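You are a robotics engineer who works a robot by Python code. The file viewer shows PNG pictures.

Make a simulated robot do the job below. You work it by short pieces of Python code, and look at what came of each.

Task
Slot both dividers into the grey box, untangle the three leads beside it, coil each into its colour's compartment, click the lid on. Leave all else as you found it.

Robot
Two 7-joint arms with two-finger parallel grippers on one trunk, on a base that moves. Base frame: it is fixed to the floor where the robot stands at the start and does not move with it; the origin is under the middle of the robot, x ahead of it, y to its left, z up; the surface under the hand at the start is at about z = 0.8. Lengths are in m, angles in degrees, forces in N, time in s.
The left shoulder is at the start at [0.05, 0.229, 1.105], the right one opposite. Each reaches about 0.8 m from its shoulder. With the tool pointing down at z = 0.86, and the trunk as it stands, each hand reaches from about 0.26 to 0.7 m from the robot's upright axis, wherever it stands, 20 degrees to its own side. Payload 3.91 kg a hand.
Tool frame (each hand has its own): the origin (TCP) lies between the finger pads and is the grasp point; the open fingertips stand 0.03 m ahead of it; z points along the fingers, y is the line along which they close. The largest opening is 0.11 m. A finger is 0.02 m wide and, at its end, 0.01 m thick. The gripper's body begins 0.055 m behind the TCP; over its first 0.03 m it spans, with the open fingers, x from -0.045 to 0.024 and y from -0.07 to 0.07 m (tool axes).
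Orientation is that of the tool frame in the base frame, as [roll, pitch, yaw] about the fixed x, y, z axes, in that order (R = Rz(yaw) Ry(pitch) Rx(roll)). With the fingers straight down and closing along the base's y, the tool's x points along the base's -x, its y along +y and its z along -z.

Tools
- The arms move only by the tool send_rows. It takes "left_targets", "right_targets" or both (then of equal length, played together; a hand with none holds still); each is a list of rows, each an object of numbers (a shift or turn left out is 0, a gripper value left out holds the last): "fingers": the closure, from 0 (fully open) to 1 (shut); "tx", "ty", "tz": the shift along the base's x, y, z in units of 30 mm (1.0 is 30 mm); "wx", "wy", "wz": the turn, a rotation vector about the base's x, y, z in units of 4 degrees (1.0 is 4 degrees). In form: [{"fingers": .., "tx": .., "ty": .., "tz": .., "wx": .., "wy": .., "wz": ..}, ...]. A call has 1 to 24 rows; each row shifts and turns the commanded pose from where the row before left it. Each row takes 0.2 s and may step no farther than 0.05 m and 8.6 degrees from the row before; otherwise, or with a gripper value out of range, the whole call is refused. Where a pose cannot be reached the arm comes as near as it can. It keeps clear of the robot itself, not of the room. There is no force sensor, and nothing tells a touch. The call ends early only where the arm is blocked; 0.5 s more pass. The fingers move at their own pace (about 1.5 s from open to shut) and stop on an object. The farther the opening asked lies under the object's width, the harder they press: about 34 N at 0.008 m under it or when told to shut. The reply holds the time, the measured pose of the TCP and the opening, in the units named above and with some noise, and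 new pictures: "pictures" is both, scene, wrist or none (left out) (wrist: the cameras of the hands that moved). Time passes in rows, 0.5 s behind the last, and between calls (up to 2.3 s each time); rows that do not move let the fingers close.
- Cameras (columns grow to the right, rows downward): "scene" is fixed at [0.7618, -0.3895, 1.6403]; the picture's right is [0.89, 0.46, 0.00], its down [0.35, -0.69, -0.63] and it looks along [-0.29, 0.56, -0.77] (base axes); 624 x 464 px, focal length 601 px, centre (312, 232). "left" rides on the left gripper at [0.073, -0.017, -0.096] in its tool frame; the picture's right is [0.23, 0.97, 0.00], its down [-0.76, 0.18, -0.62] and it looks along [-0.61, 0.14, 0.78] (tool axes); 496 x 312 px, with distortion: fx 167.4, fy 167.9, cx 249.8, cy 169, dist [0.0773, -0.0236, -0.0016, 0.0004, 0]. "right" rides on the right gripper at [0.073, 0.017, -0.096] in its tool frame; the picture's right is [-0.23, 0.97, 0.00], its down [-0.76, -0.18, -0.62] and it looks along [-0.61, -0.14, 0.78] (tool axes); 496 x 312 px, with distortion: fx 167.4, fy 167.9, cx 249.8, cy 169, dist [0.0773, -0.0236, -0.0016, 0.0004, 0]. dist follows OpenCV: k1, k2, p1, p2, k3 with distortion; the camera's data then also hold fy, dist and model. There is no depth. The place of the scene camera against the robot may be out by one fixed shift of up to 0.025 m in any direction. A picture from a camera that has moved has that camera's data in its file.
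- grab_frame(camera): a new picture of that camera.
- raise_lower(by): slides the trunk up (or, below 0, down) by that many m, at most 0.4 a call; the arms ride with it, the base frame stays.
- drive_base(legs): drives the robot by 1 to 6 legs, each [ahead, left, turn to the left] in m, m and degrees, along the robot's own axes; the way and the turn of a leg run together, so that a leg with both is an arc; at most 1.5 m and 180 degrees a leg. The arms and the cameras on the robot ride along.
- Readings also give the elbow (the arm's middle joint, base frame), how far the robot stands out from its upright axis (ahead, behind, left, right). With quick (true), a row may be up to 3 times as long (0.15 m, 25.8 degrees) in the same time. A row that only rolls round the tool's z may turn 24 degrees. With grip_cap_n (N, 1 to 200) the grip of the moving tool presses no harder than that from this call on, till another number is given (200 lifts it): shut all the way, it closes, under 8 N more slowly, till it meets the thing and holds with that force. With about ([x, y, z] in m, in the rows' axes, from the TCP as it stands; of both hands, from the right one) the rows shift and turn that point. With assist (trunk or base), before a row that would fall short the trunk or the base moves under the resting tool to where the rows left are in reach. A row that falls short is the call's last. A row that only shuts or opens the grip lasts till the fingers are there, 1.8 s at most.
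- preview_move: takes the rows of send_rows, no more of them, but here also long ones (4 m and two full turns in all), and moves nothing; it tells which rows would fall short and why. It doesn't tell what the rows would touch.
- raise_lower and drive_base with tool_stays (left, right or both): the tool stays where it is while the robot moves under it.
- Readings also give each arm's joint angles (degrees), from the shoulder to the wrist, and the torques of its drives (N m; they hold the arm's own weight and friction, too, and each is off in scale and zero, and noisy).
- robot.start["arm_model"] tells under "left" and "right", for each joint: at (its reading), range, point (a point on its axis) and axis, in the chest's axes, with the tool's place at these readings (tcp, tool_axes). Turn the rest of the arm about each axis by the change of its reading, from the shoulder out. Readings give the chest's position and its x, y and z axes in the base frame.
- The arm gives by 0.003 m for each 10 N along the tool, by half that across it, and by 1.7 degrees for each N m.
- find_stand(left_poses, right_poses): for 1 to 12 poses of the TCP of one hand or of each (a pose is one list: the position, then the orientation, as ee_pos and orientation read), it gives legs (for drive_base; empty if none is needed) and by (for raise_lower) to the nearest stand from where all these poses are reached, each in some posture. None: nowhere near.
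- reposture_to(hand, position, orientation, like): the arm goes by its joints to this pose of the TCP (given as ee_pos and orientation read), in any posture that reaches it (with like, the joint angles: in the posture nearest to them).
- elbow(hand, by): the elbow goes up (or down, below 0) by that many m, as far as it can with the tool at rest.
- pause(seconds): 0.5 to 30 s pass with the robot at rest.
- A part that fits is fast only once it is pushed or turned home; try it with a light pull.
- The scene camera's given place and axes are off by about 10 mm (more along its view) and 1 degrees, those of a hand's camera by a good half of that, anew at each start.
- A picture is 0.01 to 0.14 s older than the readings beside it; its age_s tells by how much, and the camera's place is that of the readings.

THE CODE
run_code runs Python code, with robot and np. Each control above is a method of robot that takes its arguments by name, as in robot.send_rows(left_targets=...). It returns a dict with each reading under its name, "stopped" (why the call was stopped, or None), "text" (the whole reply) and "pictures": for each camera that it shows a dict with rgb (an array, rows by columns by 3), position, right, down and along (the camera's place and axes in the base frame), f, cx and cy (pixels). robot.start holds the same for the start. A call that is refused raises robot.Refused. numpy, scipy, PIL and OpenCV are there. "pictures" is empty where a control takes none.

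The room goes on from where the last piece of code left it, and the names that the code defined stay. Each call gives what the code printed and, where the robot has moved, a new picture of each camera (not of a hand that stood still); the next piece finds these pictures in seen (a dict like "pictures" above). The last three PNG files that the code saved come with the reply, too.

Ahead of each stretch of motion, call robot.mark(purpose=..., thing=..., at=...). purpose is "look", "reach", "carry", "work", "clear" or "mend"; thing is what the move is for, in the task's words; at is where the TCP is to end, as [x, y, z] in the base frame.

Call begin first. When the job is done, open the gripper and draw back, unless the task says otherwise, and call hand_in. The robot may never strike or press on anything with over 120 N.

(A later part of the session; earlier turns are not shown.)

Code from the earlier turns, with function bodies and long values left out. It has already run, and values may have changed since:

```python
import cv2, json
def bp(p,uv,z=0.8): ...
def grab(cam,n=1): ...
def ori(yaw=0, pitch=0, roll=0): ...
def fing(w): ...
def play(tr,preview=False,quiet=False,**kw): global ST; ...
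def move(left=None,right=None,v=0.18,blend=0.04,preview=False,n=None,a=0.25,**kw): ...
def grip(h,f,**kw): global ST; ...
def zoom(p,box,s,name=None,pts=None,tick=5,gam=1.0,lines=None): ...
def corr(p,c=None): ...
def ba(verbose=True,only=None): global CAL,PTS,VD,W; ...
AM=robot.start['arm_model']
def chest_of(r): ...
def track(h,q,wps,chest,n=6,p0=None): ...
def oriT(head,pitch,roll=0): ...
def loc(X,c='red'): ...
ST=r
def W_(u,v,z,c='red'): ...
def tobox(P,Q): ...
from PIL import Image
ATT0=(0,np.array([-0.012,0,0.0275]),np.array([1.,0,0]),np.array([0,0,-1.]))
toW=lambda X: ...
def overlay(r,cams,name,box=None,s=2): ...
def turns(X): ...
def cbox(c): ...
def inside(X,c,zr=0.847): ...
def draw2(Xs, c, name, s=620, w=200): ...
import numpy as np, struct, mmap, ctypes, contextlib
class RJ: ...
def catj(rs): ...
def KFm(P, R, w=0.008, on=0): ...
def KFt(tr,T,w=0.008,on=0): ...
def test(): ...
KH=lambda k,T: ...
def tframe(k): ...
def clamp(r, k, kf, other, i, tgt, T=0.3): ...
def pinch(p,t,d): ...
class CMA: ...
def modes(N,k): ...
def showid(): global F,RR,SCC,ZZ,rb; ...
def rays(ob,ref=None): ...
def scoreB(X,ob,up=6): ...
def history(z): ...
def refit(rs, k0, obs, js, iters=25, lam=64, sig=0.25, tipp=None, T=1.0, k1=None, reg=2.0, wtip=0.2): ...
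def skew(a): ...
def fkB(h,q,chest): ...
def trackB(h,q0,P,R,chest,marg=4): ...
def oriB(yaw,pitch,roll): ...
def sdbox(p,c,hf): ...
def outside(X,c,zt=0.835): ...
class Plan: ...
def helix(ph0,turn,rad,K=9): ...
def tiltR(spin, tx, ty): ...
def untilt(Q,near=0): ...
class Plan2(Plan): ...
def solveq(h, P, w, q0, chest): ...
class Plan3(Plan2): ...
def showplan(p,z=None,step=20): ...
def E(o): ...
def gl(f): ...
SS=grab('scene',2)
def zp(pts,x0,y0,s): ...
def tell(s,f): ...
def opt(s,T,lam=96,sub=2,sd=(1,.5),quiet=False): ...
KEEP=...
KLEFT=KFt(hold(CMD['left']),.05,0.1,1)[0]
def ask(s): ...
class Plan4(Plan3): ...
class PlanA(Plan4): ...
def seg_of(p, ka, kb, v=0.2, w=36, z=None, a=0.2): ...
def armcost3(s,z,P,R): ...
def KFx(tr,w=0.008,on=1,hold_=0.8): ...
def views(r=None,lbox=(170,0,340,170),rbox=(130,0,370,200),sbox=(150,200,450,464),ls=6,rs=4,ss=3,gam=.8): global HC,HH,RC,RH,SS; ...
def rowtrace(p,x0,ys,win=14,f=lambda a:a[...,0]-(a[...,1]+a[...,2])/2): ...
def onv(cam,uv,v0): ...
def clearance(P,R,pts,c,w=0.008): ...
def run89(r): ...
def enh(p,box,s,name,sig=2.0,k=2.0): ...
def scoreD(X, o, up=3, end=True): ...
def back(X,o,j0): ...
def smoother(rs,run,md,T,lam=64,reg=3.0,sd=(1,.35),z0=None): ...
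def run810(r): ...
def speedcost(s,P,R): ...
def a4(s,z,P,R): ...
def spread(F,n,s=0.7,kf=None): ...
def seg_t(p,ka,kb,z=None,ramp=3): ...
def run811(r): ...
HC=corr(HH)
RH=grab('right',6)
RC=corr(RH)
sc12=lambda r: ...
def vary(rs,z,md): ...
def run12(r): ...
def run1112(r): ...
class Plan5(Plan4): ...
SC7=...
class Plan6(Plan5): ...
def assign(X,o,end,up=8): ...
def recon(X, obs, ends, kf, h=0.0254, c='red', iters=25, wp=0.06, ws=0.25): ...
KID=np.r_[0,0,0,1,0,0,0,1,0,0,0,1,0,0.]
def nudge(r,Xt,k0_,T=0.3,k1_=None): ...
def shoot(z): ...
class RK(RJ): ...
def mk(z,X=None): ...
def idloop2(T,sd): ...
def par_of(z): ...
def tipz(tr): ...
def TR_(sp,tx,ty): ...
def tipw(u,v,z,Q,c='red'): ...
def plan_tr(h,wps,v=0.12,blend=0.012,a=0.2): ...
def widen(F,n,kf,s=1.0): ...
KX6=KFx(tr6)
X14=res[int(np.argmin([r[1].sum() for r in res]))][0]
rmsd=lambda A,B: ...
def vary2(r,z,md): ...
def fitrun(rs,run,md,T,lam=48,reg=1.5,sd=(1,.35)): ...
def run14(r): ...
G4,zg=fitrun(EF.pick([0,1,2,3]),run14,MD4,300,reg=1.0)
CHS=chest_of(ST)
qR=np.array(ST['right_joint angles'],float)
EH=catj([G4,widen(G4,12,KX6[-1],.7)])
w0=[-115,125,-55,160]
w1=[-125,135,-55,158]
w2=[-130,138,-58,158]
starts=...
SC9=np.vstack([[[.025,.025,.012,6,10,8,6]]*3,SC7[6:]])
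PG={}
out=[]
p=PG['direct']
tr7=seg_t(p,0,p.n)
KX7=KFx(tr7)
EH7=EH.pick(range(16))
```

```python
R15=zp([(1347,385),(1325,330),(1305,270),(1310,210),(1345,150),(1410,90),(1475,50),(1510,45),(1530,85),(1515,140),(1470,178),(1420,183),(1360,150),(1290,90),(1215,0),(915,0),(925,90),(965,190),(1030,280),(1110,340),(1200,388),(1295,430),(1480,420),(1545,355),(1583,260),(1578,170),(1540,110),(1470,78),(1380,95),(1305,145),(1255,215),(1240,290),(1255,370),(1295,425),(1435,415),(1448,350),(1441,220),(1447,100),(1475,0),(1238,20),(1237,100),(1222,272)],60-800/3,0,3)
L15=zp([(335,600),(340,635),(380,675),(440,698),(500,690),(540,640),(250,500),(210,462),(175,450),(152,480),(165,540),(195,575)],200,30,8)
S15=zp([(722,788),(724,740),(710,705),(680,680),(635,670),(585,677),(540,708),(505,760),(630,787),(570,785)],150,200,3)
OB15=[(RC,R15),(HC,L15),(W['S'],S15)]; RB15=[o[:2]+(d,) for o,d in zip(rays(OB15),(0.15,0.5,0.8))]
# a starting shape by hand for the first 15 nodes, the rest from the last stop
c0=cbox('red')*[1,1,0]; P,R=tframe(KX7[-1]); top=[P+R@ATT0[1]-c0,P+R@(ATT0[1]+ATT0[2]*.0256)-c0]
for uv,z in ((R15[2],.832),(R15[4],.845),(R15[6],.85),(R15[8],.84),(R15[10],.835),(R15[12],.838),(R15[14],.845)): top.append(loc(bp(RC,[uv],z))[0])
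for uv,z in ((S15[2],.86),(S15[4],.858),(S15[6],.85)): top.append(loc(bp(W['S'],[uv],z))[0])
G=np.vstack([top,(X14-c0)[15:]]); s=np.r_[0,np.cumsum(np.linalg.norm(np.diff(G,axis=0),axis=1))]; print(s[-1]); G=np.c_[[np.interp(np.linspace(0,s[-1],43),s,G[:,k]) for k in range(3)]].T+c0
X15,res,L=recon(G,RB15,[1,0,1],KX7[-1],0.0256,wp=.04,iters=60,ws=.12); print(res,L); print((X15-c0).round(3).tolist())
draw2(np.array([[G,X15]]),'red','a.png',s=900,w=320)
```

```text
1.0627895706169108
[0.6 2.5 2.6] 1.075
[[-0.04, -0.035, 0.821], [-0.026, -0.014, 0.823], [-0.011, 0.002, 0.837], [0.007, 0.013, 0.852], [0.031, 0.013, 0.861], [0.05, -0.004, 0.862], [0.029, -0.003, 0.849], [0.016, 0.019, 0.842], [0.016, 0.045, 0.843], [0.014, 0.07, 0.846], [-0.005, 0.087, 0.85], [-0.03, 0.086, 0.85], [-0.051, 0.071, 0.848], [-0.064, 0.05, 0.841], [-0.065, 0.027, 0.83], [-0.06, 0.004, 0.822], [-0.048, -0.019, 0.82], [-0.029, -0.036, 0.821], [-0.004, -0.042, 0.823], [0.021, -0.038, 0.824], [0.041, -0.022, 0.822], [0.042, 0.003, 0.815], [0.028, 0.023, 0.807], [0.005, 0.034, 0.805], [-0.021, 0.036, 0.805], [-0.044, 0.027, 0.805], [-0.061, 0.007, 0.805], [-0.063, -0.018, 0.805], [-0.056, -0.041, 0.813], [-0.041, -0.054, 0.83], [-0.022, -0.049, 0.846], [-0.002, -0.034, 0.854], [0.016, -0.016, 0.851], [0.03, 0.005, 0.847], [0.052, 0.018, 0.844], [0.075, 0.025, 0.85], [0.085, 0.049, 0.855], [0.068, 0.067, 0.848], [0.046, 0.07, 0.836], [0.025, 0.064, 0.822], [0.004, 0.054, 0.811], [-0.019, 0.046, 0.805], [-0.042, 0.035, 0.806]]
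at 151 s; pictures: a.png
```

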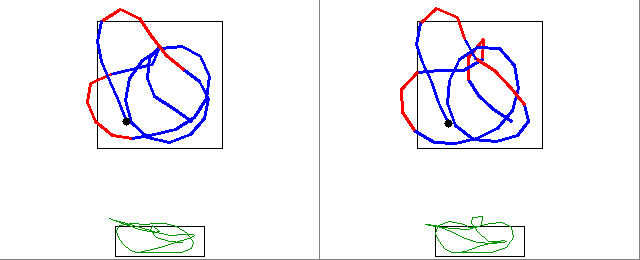

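```python
import inspect
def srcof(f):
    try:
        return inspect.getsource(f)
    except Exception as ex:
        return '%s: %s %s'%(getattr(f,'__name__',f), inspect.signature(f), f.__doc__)
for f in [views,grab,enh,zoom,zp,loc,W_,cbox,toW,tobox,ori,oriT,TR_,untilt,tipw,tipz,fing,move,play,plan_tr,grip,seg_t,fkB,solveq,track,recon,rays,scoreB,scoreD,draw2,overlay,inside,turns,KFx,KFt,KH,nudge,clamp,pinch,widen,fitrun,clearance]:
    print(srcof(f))
```

```text
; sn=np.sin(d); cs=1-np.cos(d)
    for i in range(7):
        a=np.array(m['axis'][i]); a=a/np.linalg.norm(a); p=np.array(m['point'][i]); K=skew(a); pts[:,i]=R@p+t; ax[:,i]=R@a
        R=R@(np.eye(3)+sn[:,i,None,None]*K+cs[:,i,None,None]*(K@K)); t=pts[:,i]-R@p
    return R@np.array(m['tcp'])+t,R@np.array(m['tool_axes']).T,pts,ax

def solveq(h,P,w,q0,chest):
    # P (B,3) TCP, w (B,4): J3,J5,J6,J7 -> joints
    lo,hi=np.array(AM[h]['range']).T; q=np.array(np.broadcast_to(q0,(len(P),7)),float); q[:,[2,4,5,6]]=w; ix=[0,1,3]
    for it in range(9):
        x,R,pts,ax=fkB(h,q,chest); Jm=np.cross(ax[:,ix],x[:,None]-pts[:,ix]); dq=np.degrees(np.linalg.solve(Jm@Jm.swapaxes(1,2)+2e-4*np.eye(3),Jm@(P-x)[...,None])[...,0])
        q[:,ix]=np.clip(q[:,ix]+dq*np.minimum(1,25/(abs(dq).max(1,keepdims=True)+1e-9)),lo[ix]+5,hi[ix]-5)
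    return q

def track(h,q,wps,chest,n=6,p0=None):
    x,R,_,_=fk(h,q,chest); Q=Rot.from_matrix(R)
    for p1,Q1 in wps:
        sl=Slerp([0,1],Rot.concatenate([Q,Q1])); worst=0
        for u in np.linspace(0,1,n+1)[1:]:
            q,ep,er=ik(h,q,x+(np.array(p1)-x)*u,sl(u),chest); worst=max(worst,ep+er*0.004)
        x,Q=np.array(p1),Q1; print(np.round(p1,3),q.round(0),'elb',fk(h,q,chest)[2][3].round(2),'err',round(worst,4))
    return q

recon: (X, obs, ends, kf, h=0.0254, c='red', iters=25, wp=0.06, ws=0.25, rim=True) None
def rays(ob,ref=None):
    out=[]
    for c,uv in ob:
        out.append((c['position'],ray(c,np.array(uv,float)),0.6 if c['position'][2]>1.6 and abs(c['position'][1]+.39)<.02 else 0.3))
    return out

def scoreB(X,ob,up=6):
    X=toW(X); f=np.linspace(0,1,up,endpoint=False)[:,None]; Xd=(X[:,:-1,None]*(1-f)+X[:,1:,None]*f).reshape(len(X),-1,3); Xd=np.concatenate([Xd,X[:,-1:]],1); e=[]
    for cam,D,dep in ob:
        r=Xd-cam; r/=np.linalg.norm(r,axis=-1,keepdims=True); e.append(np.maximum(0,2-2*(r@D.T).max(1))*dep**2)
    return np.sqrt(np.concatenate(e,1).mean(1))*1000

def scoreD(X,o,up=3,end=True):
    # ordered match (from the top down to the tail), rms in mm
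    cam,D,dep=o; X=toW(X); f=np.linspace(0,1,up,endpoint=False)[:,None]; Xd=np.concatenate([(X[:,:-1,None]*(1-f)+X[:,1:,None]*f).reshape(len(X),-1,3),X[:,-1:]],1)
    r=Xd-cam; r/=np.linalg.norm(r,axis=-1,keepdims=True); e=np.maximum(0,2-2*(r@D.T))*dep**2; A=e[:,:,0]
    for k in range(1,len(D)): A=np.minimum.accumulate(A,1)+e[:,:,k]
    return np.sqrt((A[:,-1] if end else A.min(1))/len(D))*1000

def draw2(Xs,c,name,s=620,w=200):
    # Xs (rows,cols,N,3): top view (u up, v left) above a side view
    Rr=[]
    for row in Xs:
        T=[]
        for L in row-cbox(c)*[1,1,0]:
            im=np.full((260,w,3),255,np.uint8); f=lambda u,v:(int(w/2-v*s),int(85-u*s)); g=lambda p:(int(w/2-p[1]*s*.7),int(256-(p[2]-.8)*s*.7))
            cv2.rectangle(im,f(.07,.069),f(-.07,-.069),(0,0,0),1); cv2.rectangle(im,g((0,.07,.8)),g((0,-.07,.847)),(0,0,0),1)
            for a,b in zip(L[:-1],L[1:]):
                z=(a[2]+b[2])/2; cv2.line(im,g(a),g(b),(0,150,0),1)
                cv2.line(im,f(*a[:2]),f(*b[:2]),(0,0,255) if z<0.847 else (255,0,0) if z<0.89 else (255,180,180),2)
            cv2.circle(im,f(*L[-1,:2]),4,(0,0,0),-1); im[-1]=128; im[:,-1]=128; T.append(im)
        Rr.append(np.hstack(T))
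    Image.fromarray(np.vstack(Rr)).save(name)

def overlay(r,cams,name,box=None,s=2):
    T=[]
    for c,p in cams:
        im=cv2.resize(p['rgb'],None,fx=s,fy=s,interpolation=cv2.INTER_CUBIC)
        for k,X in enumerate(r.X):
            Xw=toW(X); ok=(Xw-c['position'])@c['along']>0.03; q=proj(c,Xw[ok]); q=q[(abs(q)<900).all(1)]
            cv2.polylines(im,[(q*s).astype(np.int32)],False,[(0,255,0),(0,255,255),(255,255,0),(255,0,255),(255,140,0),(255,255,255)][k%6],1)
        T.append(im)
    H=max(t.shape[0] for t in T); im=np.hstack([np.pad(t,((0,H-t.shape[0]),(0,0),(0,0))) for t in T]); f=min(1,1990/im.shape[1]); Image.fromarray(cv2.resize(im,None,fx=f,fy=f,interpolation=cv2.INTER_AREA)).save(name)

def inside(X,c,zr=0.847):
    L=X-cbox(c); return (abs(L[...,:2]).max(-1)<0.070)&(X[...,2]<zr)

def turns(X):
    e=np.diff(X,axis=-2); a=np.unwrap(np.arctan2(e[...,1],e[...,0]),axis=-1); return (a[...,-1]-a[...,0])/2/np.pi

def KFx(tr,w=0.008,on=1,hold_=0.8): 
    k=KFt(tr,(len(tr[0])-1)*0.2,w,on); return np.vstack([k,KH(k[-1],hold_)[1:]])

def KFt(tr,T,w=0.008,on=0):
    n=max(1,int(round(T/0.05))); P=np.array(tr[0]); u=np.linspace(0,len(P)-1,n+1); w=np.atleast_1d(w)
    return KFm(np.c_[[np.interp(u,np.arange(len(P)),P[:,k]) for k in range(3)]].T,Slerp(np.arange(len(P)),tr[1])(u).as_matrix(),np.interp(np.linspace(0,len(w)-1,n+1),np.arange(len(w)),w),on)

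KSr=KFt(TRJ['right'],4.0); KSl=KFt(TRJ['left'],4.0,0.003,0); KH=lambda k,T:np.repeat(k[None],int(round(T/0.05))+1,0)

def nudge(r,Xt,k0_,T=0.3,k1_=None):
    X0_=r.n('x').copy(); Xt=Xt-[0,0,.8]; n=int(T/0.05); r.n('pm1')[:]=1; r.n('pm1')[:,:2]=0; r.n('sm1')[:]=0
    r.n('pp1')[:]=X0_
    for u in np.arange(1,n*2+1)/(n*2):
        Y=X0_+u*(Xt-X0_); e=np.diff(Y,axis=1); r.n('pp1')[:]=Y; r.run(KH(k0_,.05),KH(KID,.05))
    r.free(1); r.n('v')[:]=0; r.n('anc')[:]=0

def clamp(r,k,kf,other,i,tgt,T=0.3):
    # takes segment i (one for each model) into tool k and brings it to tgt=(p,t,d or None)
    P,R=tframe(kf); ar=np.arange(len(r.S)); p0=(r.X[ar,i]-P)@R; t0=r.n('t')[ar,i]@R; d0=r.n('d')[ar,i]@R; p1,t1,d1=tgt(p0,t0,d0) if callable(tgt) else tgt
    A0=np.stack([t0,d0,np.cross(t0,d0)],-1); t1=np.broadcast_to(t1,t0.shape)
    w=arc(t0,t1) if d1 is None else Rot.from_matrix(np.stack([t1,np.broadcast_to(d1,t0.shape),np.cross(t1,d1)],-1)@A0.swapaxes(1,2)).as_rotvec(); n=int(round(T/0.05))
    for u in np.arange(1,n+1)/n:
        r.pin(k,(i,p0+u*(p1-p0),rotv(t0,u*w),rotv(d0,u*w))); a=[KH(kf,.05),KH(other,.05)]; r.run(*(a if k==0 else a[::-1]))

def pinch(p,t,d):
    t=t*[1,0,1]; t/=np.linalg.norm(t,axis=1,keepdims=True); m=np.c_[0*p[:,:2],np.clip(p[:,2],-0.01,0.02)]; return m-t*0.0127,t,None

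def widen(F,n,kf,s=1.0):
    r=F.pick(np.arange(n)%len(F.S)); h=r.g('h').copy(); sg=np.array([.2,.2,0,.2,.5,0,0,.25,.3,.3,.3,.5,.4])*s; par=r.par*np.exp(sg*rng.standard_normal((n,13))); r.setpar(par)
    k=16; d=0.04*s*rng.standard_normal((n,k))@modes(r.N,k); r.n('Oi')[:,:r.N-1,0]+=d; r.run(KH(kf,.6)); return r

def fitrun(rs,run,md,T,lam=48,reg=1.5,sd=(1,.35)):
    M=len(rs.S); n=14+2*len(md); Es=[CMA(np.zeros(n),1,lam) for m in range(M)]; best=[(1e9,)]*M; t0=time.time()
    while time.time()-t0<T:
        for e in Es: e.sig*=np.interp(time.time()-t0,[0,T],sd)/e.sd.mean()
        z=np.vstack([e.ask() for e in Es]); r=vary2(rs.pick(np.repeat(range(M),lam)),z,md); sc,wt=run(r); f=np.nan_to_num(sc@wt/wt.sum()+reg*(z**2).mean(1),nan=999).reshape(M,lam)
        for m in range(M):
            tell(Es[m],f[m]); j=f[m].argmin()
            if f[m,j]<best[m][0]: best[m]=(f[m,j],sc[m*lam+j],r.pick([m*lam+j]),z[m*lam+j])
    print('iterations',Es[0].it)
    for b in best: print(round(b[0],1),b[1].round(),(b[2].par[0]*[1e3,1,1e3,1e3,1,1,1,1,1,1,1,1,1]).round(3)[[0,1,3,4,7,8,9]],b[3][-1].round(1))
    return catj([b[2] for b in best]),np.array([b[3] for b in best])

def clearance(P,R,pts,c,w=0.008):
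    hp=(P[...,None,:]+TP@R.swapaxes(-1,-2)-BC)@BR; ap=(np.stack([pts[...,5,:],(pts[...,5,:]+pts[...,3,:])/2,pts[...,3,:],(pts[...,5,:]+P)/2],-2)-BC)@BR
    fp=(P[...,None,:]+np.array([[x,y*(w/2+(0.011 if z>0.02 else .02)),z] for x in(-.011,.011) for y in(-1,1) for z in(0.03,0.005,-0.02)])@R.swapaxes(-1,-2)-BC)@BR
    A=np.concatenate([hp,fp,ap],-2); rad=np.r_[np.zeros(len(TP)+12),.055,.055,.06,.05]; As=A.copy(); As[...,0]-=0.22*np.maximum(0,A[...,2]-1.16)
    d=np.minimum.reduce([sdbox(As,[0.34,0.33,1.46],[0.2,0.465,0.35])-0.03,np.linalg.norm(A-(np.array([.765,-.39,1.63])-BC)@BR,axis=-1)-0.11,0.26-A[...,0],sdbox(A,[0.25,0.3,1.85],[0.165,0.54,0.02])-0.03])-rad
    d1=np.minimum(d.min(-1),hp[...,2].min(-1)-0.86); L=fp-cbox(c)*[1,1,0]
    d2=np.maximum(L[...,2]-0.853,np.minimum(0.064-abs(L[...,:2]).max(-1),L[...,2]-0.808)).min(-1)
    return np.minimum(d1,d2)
at 151 s; pictures: none, as the robot has not moved
```

```python
views(lbox=(150,0,350,190),rbox=(100,0,400,230),sbox=(200,250,400,420),ls=5,rs=3,ss=6)
Image.fromarray(cv2.resize(SS['rgb'],None,fx=2,fy=2,interpolation=cv2.INTER_CUBIC)).save('c.png')
```

```text
at 151 s; pictures: a.png, b.png, c.png
```

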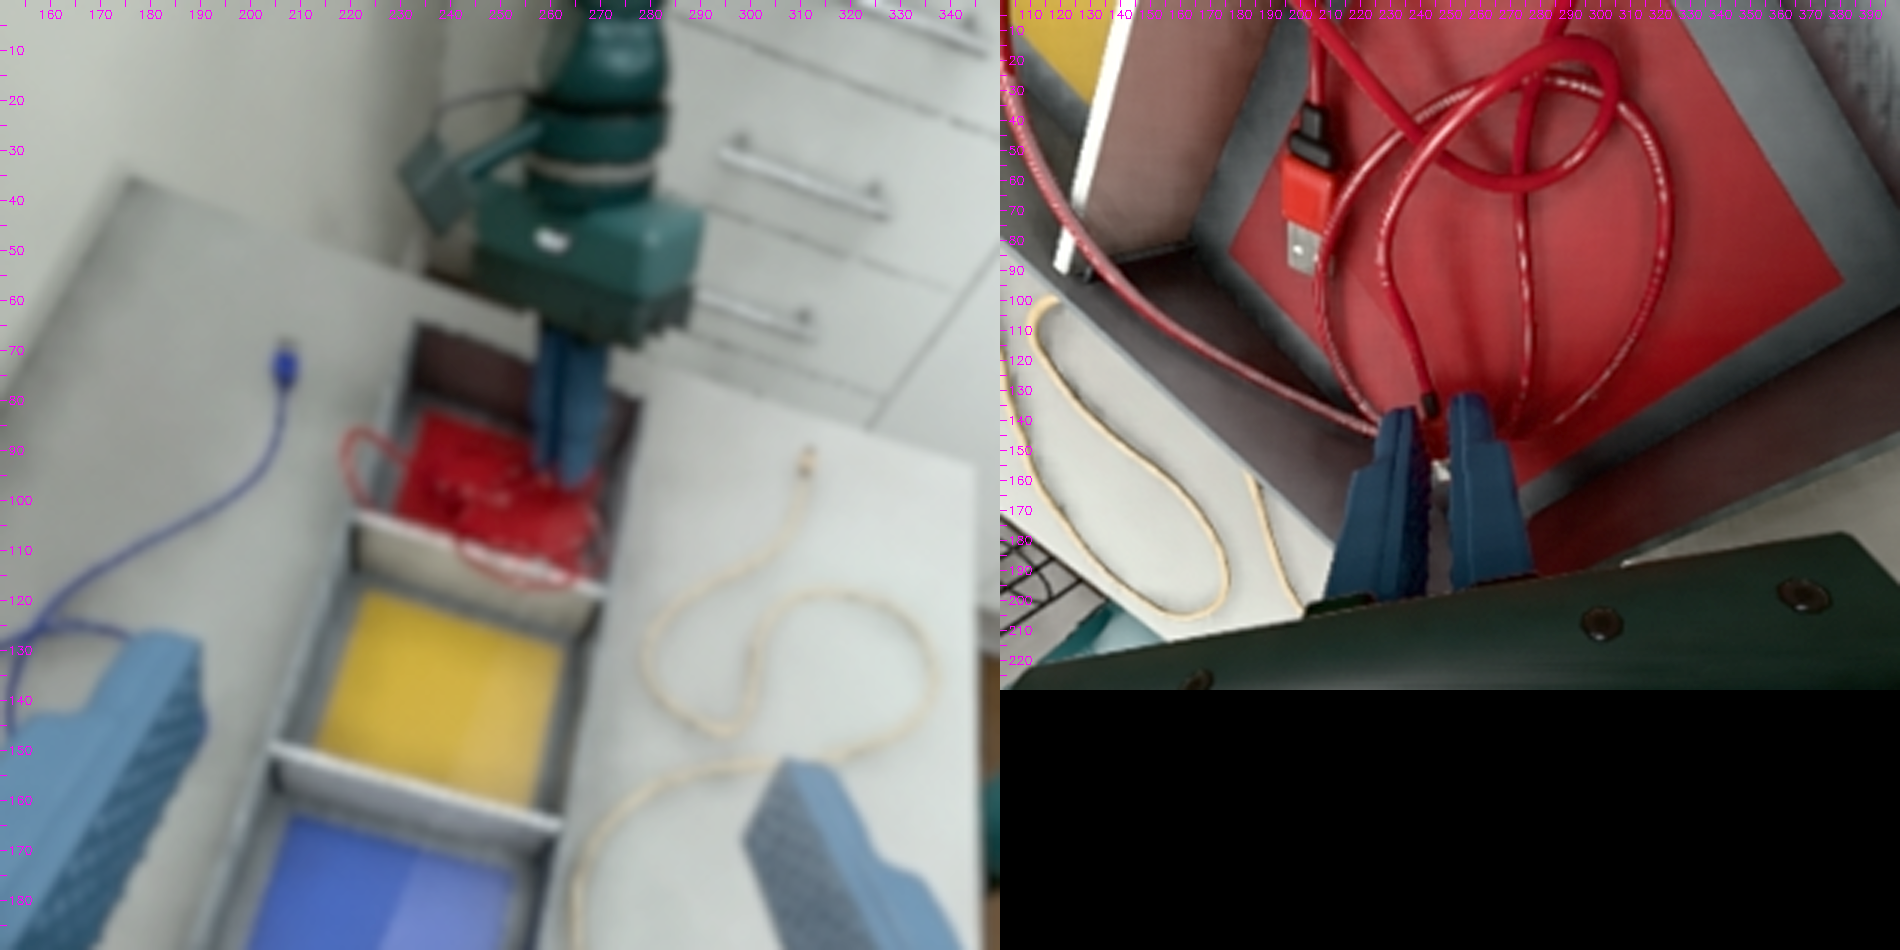

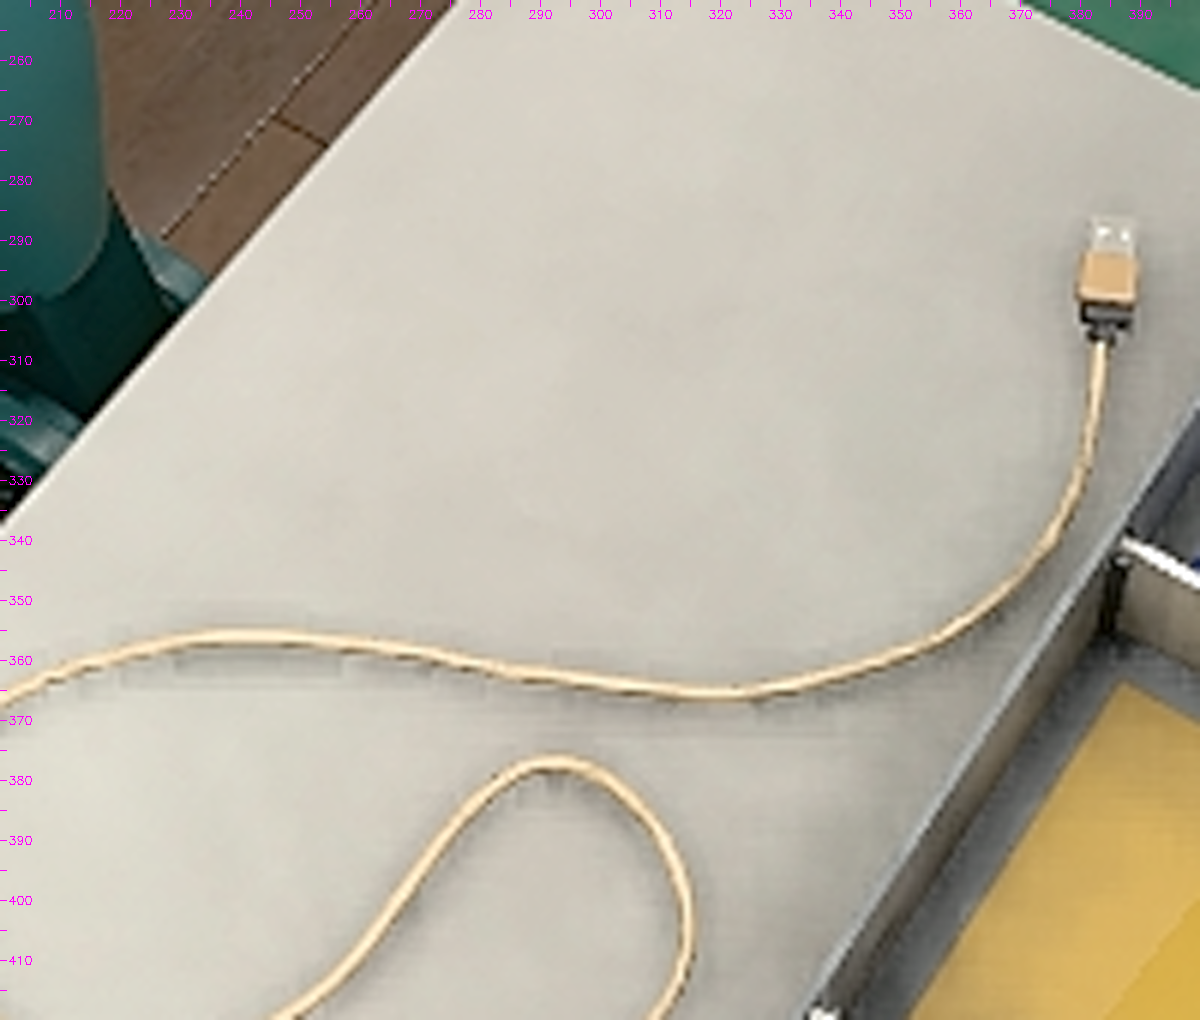

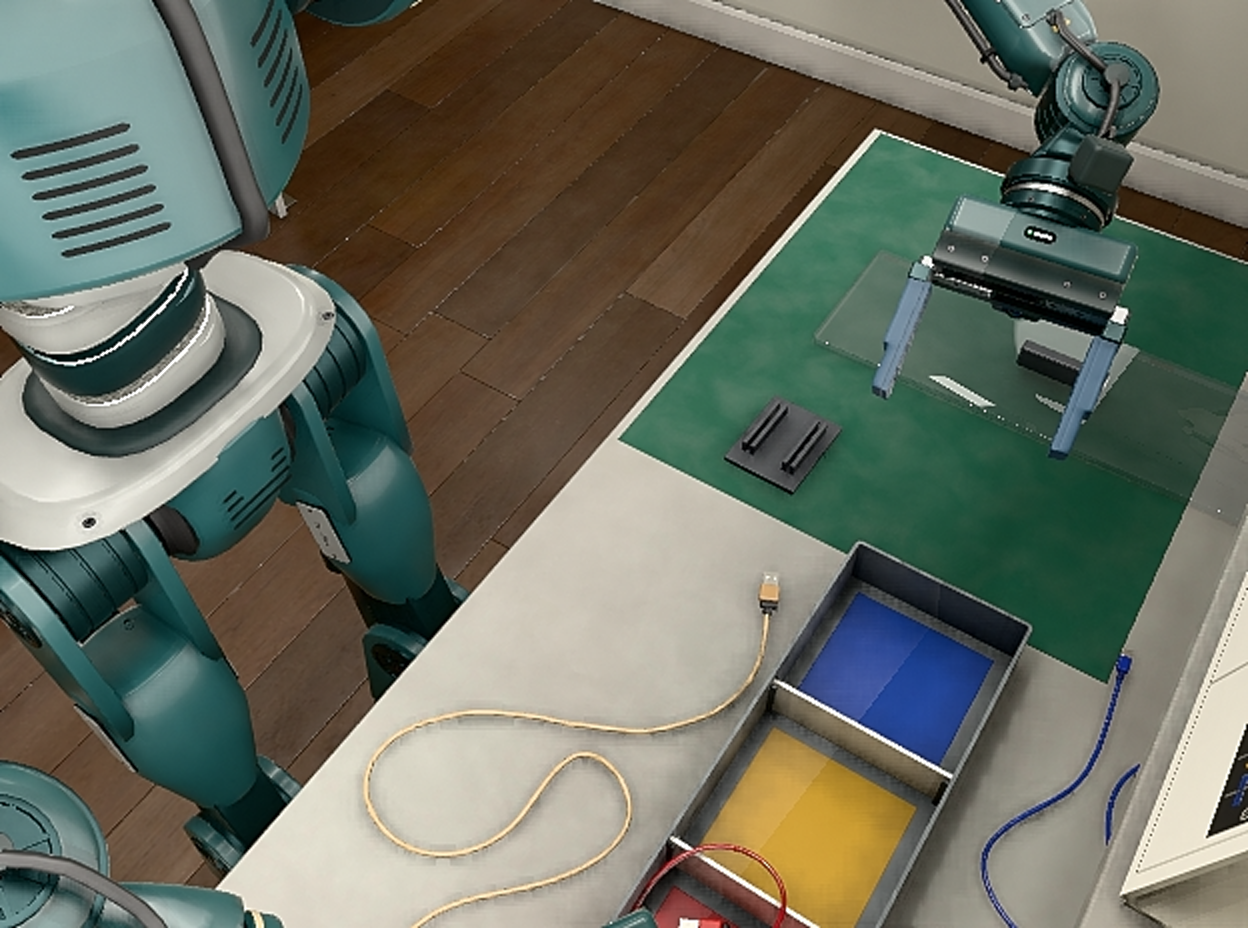

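```python
import datetime
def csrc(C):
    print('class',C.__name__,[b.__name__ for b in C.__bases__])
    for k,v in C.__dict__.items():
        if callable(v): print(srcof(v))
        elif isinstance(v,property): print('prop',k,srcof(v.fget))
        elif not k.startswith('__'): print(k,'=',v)
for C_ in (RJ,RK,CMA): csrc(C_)
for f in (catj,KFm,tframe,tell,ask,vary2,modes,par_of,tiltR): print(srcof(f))
print(ATT0,KLEFT,KID,KEEP)
```

```text
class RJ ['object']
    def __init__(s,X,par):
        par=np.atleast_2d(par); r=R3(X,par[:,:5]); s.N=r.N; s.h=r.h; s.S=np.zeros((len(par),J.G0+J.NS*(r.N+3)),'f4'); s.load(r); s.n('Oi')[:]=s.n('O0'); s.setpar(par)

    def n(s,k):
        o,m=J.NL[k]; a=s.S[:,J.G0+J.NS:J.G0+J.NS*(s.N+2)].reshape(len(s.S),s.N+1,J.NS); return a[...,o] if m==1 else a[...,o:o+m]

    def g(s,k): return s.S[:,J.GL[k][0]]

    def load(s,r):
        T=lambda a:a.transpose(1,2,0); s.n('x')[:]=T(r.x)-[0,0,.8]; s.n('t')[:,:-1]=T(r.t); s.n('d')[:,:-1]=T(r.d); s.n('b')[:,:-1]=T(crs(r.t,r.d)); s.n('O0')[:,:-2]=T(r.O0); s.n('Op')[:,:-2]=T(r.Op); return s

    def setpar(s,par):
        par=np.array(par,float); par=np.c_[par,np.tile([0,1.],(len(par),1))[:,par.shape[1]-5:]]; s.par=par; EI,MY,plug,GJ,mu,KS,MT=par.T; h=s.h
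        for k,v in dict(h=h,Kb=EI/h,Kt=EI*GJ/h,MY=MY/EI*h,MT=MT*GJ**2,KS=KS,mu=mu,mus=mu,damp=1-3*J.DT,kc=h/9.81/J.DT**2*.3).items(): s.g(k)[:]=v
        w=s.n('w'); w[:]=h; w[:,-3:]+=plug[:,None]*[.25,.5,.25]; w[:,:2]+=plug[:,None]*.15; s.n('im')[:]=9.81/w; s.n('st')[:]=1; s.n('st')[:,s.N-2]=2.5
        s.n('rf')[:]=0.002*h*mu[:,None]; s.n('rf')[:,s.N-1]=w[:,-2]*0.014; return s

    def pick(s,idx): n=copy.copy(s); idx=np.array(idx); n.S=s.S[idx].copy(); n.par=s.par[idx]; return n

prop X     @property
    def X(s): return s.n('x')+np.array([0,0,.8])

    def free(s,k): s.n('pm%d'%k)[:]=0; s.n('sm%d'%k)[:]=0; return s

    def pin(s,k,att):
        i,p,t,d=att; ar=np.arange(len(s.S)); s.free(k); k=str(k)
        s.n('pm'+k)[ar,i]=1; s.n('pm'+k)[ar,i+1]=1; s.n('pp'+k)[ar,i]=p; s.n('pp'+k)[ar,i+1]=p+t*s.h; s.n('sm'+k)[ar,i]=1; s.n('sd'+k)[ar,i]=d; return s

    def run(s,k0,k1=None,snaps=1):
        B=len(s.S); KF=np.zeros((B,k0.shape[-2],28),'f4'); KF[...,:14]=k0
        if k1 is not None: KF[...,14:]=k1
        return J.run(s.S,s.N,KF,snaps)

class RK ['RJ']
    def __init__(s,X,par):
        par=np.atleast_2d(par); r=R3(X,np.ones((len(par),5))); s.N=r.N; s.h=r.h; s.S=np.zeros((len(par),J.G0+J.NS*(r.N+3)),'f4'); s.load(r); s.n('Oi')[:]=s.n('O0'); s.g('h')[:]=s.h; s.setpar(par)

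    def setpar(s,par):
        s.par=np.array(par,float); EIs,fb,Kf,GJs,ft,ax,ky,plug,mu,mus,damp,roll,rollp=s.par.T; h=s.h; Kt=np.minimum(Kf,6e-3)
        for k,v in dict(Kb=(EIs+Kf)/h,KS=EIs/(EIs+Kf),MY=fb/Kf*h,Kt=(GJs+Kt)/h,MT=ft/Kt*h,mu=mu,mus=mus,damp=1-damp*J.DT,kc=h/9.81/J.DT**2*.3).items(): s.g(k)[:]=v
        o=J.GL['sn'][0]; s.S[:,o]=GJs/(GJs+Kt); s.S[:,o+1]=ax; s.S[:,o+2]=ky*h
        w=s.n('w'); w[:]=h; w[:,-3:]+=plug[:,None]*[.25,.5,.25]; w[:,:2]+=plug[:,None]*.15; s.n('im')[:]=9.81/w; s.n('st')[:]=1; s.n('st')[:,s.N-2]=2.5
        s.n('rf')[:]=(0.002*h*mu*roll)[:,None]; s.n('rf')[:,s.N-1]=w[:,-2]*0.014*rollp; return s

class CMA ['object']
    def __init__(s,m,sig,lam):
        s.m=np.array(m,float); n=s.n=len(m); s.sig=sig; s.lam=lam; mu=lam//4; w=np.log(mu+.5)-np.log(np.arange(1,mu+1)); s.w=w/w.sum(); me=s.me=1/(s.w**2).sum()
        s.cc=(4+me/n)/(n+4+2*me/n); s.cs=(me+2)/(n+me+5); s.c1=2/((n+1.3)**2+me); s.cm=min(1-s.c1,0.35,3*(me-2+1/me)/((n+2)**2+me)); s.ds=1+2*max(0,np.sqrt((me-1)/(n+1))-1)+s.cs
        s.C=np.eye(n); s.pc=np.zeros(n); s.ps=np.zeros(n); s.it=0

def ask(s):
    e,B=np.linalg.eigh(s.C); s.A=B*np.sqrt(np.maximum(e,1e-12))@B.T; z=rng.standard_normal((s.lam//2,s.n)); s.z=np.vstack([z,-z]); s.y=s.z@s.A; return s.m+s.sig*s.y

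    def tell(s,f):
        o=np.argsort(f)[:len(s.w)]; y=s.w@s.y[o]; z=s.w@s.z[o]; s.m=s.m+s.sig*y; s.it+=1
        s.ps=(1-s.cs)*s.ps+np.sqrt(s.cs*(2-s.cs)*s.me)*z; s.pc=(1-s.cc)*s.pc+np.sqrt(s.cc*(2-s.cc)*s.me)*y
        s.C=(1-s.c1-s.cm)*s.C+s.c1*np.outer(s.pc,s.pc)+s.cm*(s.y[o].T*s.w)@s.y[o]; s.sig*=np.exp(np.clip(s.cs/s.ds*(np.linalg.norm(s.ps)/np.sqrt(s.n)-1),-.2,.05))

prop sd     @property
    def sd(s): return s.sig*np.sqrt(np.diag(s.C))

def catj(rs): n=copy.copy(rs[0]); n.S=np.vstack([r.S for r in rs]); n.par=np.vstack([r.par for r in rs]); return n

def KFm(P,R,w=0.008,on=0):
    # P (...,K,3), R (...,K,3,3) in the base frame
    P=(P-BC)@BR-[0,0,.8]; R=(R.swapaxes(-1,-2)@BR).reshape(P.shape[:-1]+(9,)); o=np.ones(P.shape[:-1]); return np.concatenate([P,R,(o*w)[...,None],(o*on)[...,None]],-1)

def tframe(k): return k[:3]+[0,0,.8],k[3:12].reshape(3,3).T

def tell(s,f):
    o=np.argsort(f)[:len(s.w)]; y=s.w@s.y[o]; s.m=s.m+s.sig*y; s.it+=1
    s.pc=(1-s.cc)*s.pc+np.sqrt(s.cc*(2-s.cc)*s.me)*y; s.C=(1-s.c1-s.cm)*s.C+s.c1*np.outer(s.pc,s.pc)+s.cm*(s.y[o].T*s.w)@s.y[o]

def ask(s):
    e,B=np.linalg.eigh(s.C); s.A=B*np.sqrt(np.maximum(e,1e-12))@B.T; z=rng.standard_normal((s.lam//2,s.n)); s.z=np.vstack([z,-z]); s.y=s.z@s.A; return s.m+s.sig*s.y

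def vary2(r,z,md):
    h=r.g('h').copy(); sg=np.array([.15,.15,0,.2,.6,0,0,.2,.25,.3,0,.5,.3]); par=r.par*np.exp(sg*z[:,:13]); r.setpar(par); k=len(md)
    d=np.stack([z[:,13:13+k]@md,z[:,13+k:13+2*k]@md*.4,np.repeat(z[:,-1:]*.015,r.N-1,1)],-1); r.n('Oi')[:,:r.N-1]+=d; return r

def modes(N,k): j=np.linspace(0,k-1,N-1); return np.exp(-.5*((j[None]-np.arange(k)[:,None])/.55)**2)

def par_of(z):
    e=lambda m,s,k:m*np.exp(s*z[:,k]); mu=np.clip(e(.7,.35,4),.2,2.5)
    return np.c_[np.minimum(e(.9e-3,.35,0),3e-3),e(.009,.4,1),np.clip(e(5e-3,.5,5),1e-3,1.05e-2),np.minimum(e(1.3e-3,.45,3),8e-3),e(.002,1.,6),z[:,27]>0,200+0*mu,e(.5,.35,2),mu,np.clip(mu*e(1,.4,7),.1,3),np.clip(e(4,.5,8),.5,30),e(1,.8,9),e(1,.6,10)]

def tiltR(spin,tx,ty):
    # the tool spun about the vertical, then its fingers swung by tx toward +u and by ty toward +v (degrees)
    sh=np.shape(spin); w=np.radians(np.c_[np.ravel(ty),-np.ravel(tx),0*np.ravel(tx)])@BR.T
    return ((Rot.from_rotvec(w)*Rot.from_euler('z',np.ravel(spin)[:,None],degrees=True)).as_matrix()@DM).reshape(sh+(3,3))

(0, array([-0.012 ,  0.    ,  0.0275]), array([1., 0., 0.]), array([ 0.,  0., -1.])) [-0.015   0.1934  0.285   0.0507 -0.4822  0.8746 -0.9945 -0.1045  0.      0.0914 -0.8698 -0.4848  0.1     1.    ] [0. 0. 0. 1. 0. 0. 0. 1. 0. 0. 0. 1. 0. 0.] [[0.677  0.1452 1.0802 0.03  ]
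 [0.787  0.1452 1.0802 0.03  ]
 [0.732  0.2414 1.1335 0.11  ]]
at 151 s; pictures: none, as the robot has not moved
```

```python
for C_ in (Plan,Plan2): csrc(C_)
print(len(EH7.S), np.array(AM['right']['range']).T, np.array(AM['left']['range']).T)
print(rmsd(EH7.X,X15).round(3) if True else 0)
EI_=EH7.pick(np.arange(len(EH7.S)))
nudge(EI_,X15[None],KX7[-1],0.4)
EI_.run(KH(KX7[-1],1.5))
print(rmsd(EI_.X,X15).round(3))
r_=EI_.pick(np.arange(len(EI_.S))); r_.free(0); kf=KX7[-1].copy(); kf[12]=0.03; r_.run(KH(kf,2.0))
draw2(np.array([np.vstack([X15[None],EI_.X[:8]]),np.vstack([X15[None],r_.X[:8]])]),'red','a.png',s=900,w=220)
print(turns(EI_.X).round(1),turns(r_.X).round(1))
```

```text
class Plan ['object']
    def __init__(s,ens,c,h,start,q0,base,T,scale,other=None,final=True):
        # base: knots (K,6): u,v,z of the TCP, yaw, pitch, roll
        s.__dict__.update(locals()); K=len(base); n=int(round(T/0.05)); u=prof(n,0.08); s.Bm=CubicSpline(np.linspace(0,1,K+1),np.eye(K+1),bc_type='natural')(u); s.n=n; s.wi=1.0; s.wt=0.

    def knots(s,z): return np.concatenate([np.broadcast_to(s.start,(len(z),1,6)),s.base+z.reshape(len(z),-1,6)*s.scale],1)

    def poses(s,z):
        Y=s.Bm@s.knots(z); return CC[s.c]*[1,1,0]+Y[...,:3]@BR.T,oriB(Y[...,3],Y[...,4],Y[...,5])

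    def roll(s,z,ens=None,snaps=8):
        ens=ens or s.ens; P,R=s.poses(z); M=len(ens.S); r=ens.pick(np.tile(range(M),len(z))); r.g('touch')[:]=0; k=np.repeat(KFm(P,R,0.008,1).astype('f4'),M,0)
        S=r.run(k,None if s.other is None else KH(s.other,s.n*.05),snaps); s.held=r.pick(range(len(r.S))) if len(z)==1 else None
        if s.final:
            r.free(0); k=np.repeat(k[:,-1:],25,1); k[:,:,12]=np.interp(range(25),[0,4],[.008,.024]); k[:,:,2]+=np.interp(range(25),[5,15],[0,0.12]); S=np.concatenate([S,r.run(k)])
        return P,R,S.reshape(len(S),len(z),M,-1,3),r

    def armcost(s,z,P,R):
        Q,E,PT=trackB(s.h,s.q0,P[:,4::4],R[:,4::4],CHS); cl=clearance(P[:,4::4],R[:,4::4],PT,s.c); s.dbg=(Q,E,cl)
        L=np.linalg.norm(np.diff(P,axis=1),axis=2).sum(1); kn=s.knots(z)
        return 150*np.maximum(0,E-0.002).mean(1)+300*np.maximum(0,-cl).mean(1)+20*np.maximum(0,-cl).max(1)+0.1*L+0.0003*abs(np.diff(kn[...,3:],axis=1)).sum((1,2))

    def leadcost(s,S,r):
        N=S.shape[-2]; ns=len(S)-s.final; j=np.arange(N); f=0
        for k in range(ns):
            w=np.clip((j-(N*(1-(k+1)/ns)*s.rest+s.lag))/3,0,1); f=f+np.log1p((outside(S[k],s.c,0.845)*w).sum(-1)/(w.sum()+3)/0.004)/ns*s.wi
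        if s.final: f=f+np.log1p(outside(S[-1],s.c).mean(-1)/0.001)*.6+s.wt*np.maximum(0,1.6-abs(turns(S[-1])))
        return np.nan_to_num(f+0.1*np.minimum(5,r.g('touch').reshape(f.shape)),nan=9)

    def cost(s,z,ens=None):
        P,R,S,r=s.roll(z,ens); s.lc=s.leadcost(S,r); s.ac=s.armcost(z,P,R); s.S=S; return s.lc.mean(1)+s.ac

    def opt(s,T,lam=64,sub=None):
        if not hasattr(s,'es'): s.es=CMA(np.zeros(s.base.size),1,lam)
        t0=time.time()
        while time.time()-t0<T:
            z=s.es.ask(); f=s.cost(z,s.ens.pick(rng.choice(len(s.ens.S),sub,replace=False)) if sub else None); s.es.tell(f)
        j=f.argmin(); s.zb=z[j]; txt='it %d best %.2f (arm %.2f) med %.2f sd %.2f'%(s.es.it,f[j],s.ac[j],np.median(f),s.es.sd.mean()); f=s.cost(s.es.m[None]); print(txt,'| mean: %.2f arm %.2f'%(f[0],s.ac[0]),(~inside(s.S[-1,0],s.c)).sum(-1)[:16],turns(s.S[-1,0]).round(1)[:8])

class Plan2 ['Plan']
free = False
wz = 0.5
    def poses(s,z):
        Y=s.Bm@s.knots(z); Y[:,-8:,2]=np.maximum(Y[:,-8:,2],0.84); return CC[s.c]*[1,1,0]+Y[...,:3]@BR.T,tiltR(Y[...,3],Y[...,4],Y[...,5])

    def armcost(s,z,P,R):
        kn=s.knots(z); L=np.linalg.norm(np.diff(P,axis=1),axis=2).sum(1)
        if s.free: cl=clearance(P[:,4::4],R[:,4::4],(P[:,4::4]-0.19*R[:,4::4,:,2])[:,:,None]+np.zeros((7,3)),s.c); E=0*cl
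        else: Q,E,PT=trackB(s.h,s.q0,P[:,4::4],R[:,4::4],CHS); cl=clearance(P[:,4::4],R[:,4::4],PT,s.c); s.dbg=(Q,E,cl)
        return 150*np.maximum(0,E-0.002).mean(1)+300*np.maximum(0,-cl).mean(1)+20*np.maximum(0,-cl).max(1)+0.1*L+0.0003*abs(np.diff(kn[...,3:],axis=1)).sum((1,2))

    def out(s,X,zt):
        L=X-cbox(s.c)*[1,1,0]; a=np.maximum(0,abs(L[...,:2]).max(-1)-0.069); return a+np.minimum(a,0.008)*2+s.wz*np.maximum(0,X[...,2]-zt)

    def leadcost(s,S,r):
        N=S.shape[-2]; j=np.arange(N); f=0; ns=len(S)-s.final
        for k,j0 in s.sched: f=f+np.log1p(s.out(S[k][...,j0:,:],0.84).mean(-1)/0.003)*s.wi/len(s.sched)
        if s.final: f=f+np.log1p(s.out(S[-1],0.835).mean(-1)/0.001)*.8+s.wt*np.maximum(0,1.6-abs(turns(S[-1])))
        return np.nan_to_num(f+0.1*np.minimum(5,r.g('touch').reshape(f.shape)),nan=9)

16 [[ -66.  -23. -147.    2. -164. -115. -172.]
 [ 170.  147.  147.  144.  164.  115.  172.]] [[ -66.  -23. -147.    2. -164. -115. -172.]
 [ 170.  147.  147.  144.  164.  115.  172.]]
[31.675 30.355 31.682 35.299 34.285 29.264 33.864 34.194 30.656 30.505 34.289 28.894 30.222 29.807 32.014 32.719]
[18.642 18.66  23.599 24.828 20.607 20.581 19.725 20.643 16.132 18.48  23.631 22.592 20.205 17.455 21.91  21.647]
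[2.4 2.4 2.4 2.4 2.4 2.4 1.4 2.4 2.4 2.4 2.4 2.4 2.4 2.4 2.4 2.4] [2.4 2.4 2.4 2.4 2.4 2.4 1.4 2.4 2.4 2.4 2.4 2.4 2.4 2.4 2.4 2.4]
at 151 s; pictures: a.png
```

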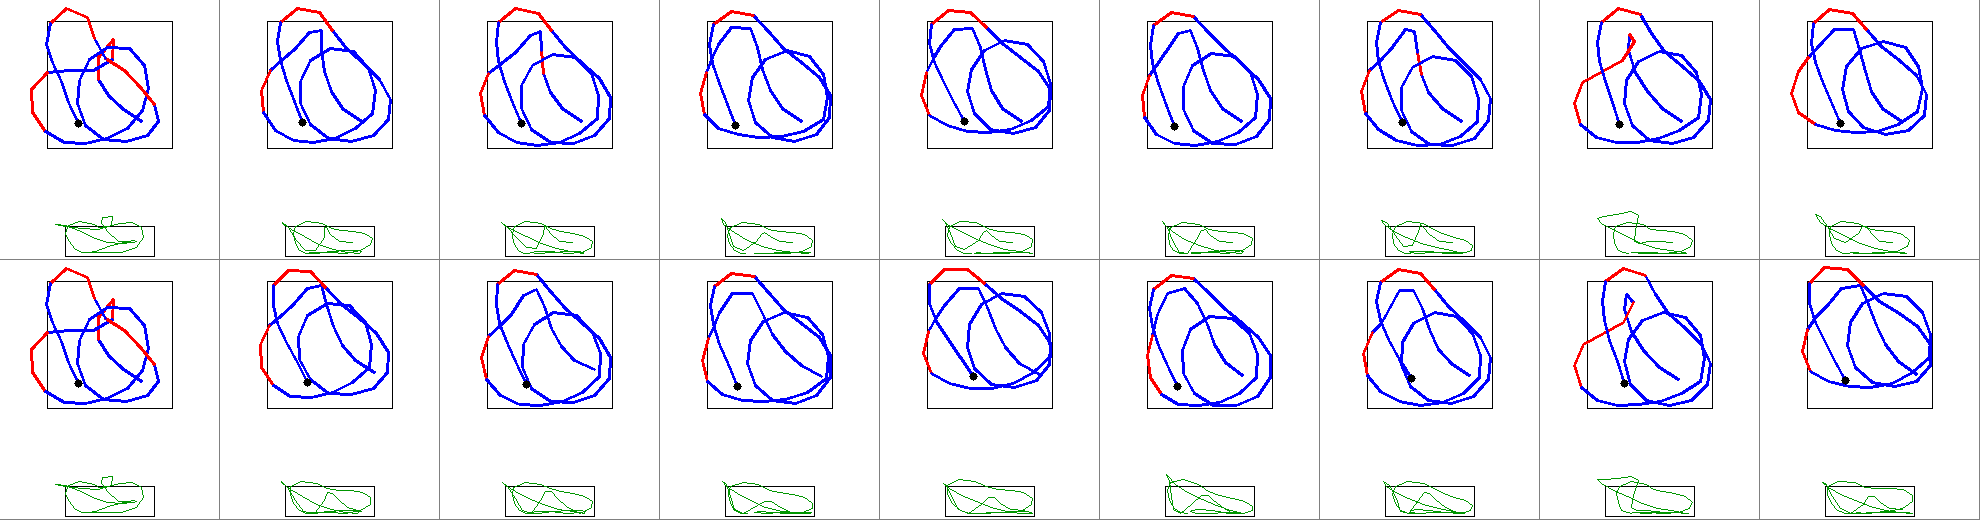

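```python
a_=enh(RH,(60,0,460,230),4,None,1.5,.8); Image.fromarray(a_).save('a.png')
HH=grab('left',8); HC=corr(HH)
b_=enh(HH,(210,60,290,130),16,None,1.6,2.5); Image.fromarray(b_).save('b.png')
print([ (np.round(c_['position'],3),len(uv)) for c_,uv in OB15])
for c_,uv in OB15: print(np.round(uv).astype(int).tolist())
```

```text
[(array([ 0.759, -0.196,  0.944]), 42), (array([0.749, 0.2  , 1.199]), 12), (array([ 0.765, -0.393,  1.616]), 10)]
[[242, 128], [235, 110], [228, 90], [230, 70], [242, 50], [263, 30], [285, 17], [297, 15], [303, 28], [298, 47], [283, 59], [267, 61], [247, 50], [223, 30], [198, 0], [98, 0], [102, 30], [115, 63], [137, 93], [163, 113], [193, 129], [225, 143], [287, 140], [308, 118], [321, 87], [319, 57], [307, 37], [283, 26], [253, 32], [228, 48], [212, 72], [207, 97], [212, 123], [225, 142], [272, 138], [276, 117], [274, 73], [276, 33], [285, 0], [206, 7], [206, 33], [201, 91]]
[[242, 105], [242, 109], [248, 114], [255, 117], [262, 116], [268, 110], [231, 92], [226, 88], [222, 86], [219, 90], [221, 98], [224, 102]]
[[391, 463], [391, 447], [387, 435], [377, 427], [362, 423], [345, 426], [330, 436], [318, 453], [360, 462], [340, 462]]
at 151 s; pictures: a.png, b.png
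```

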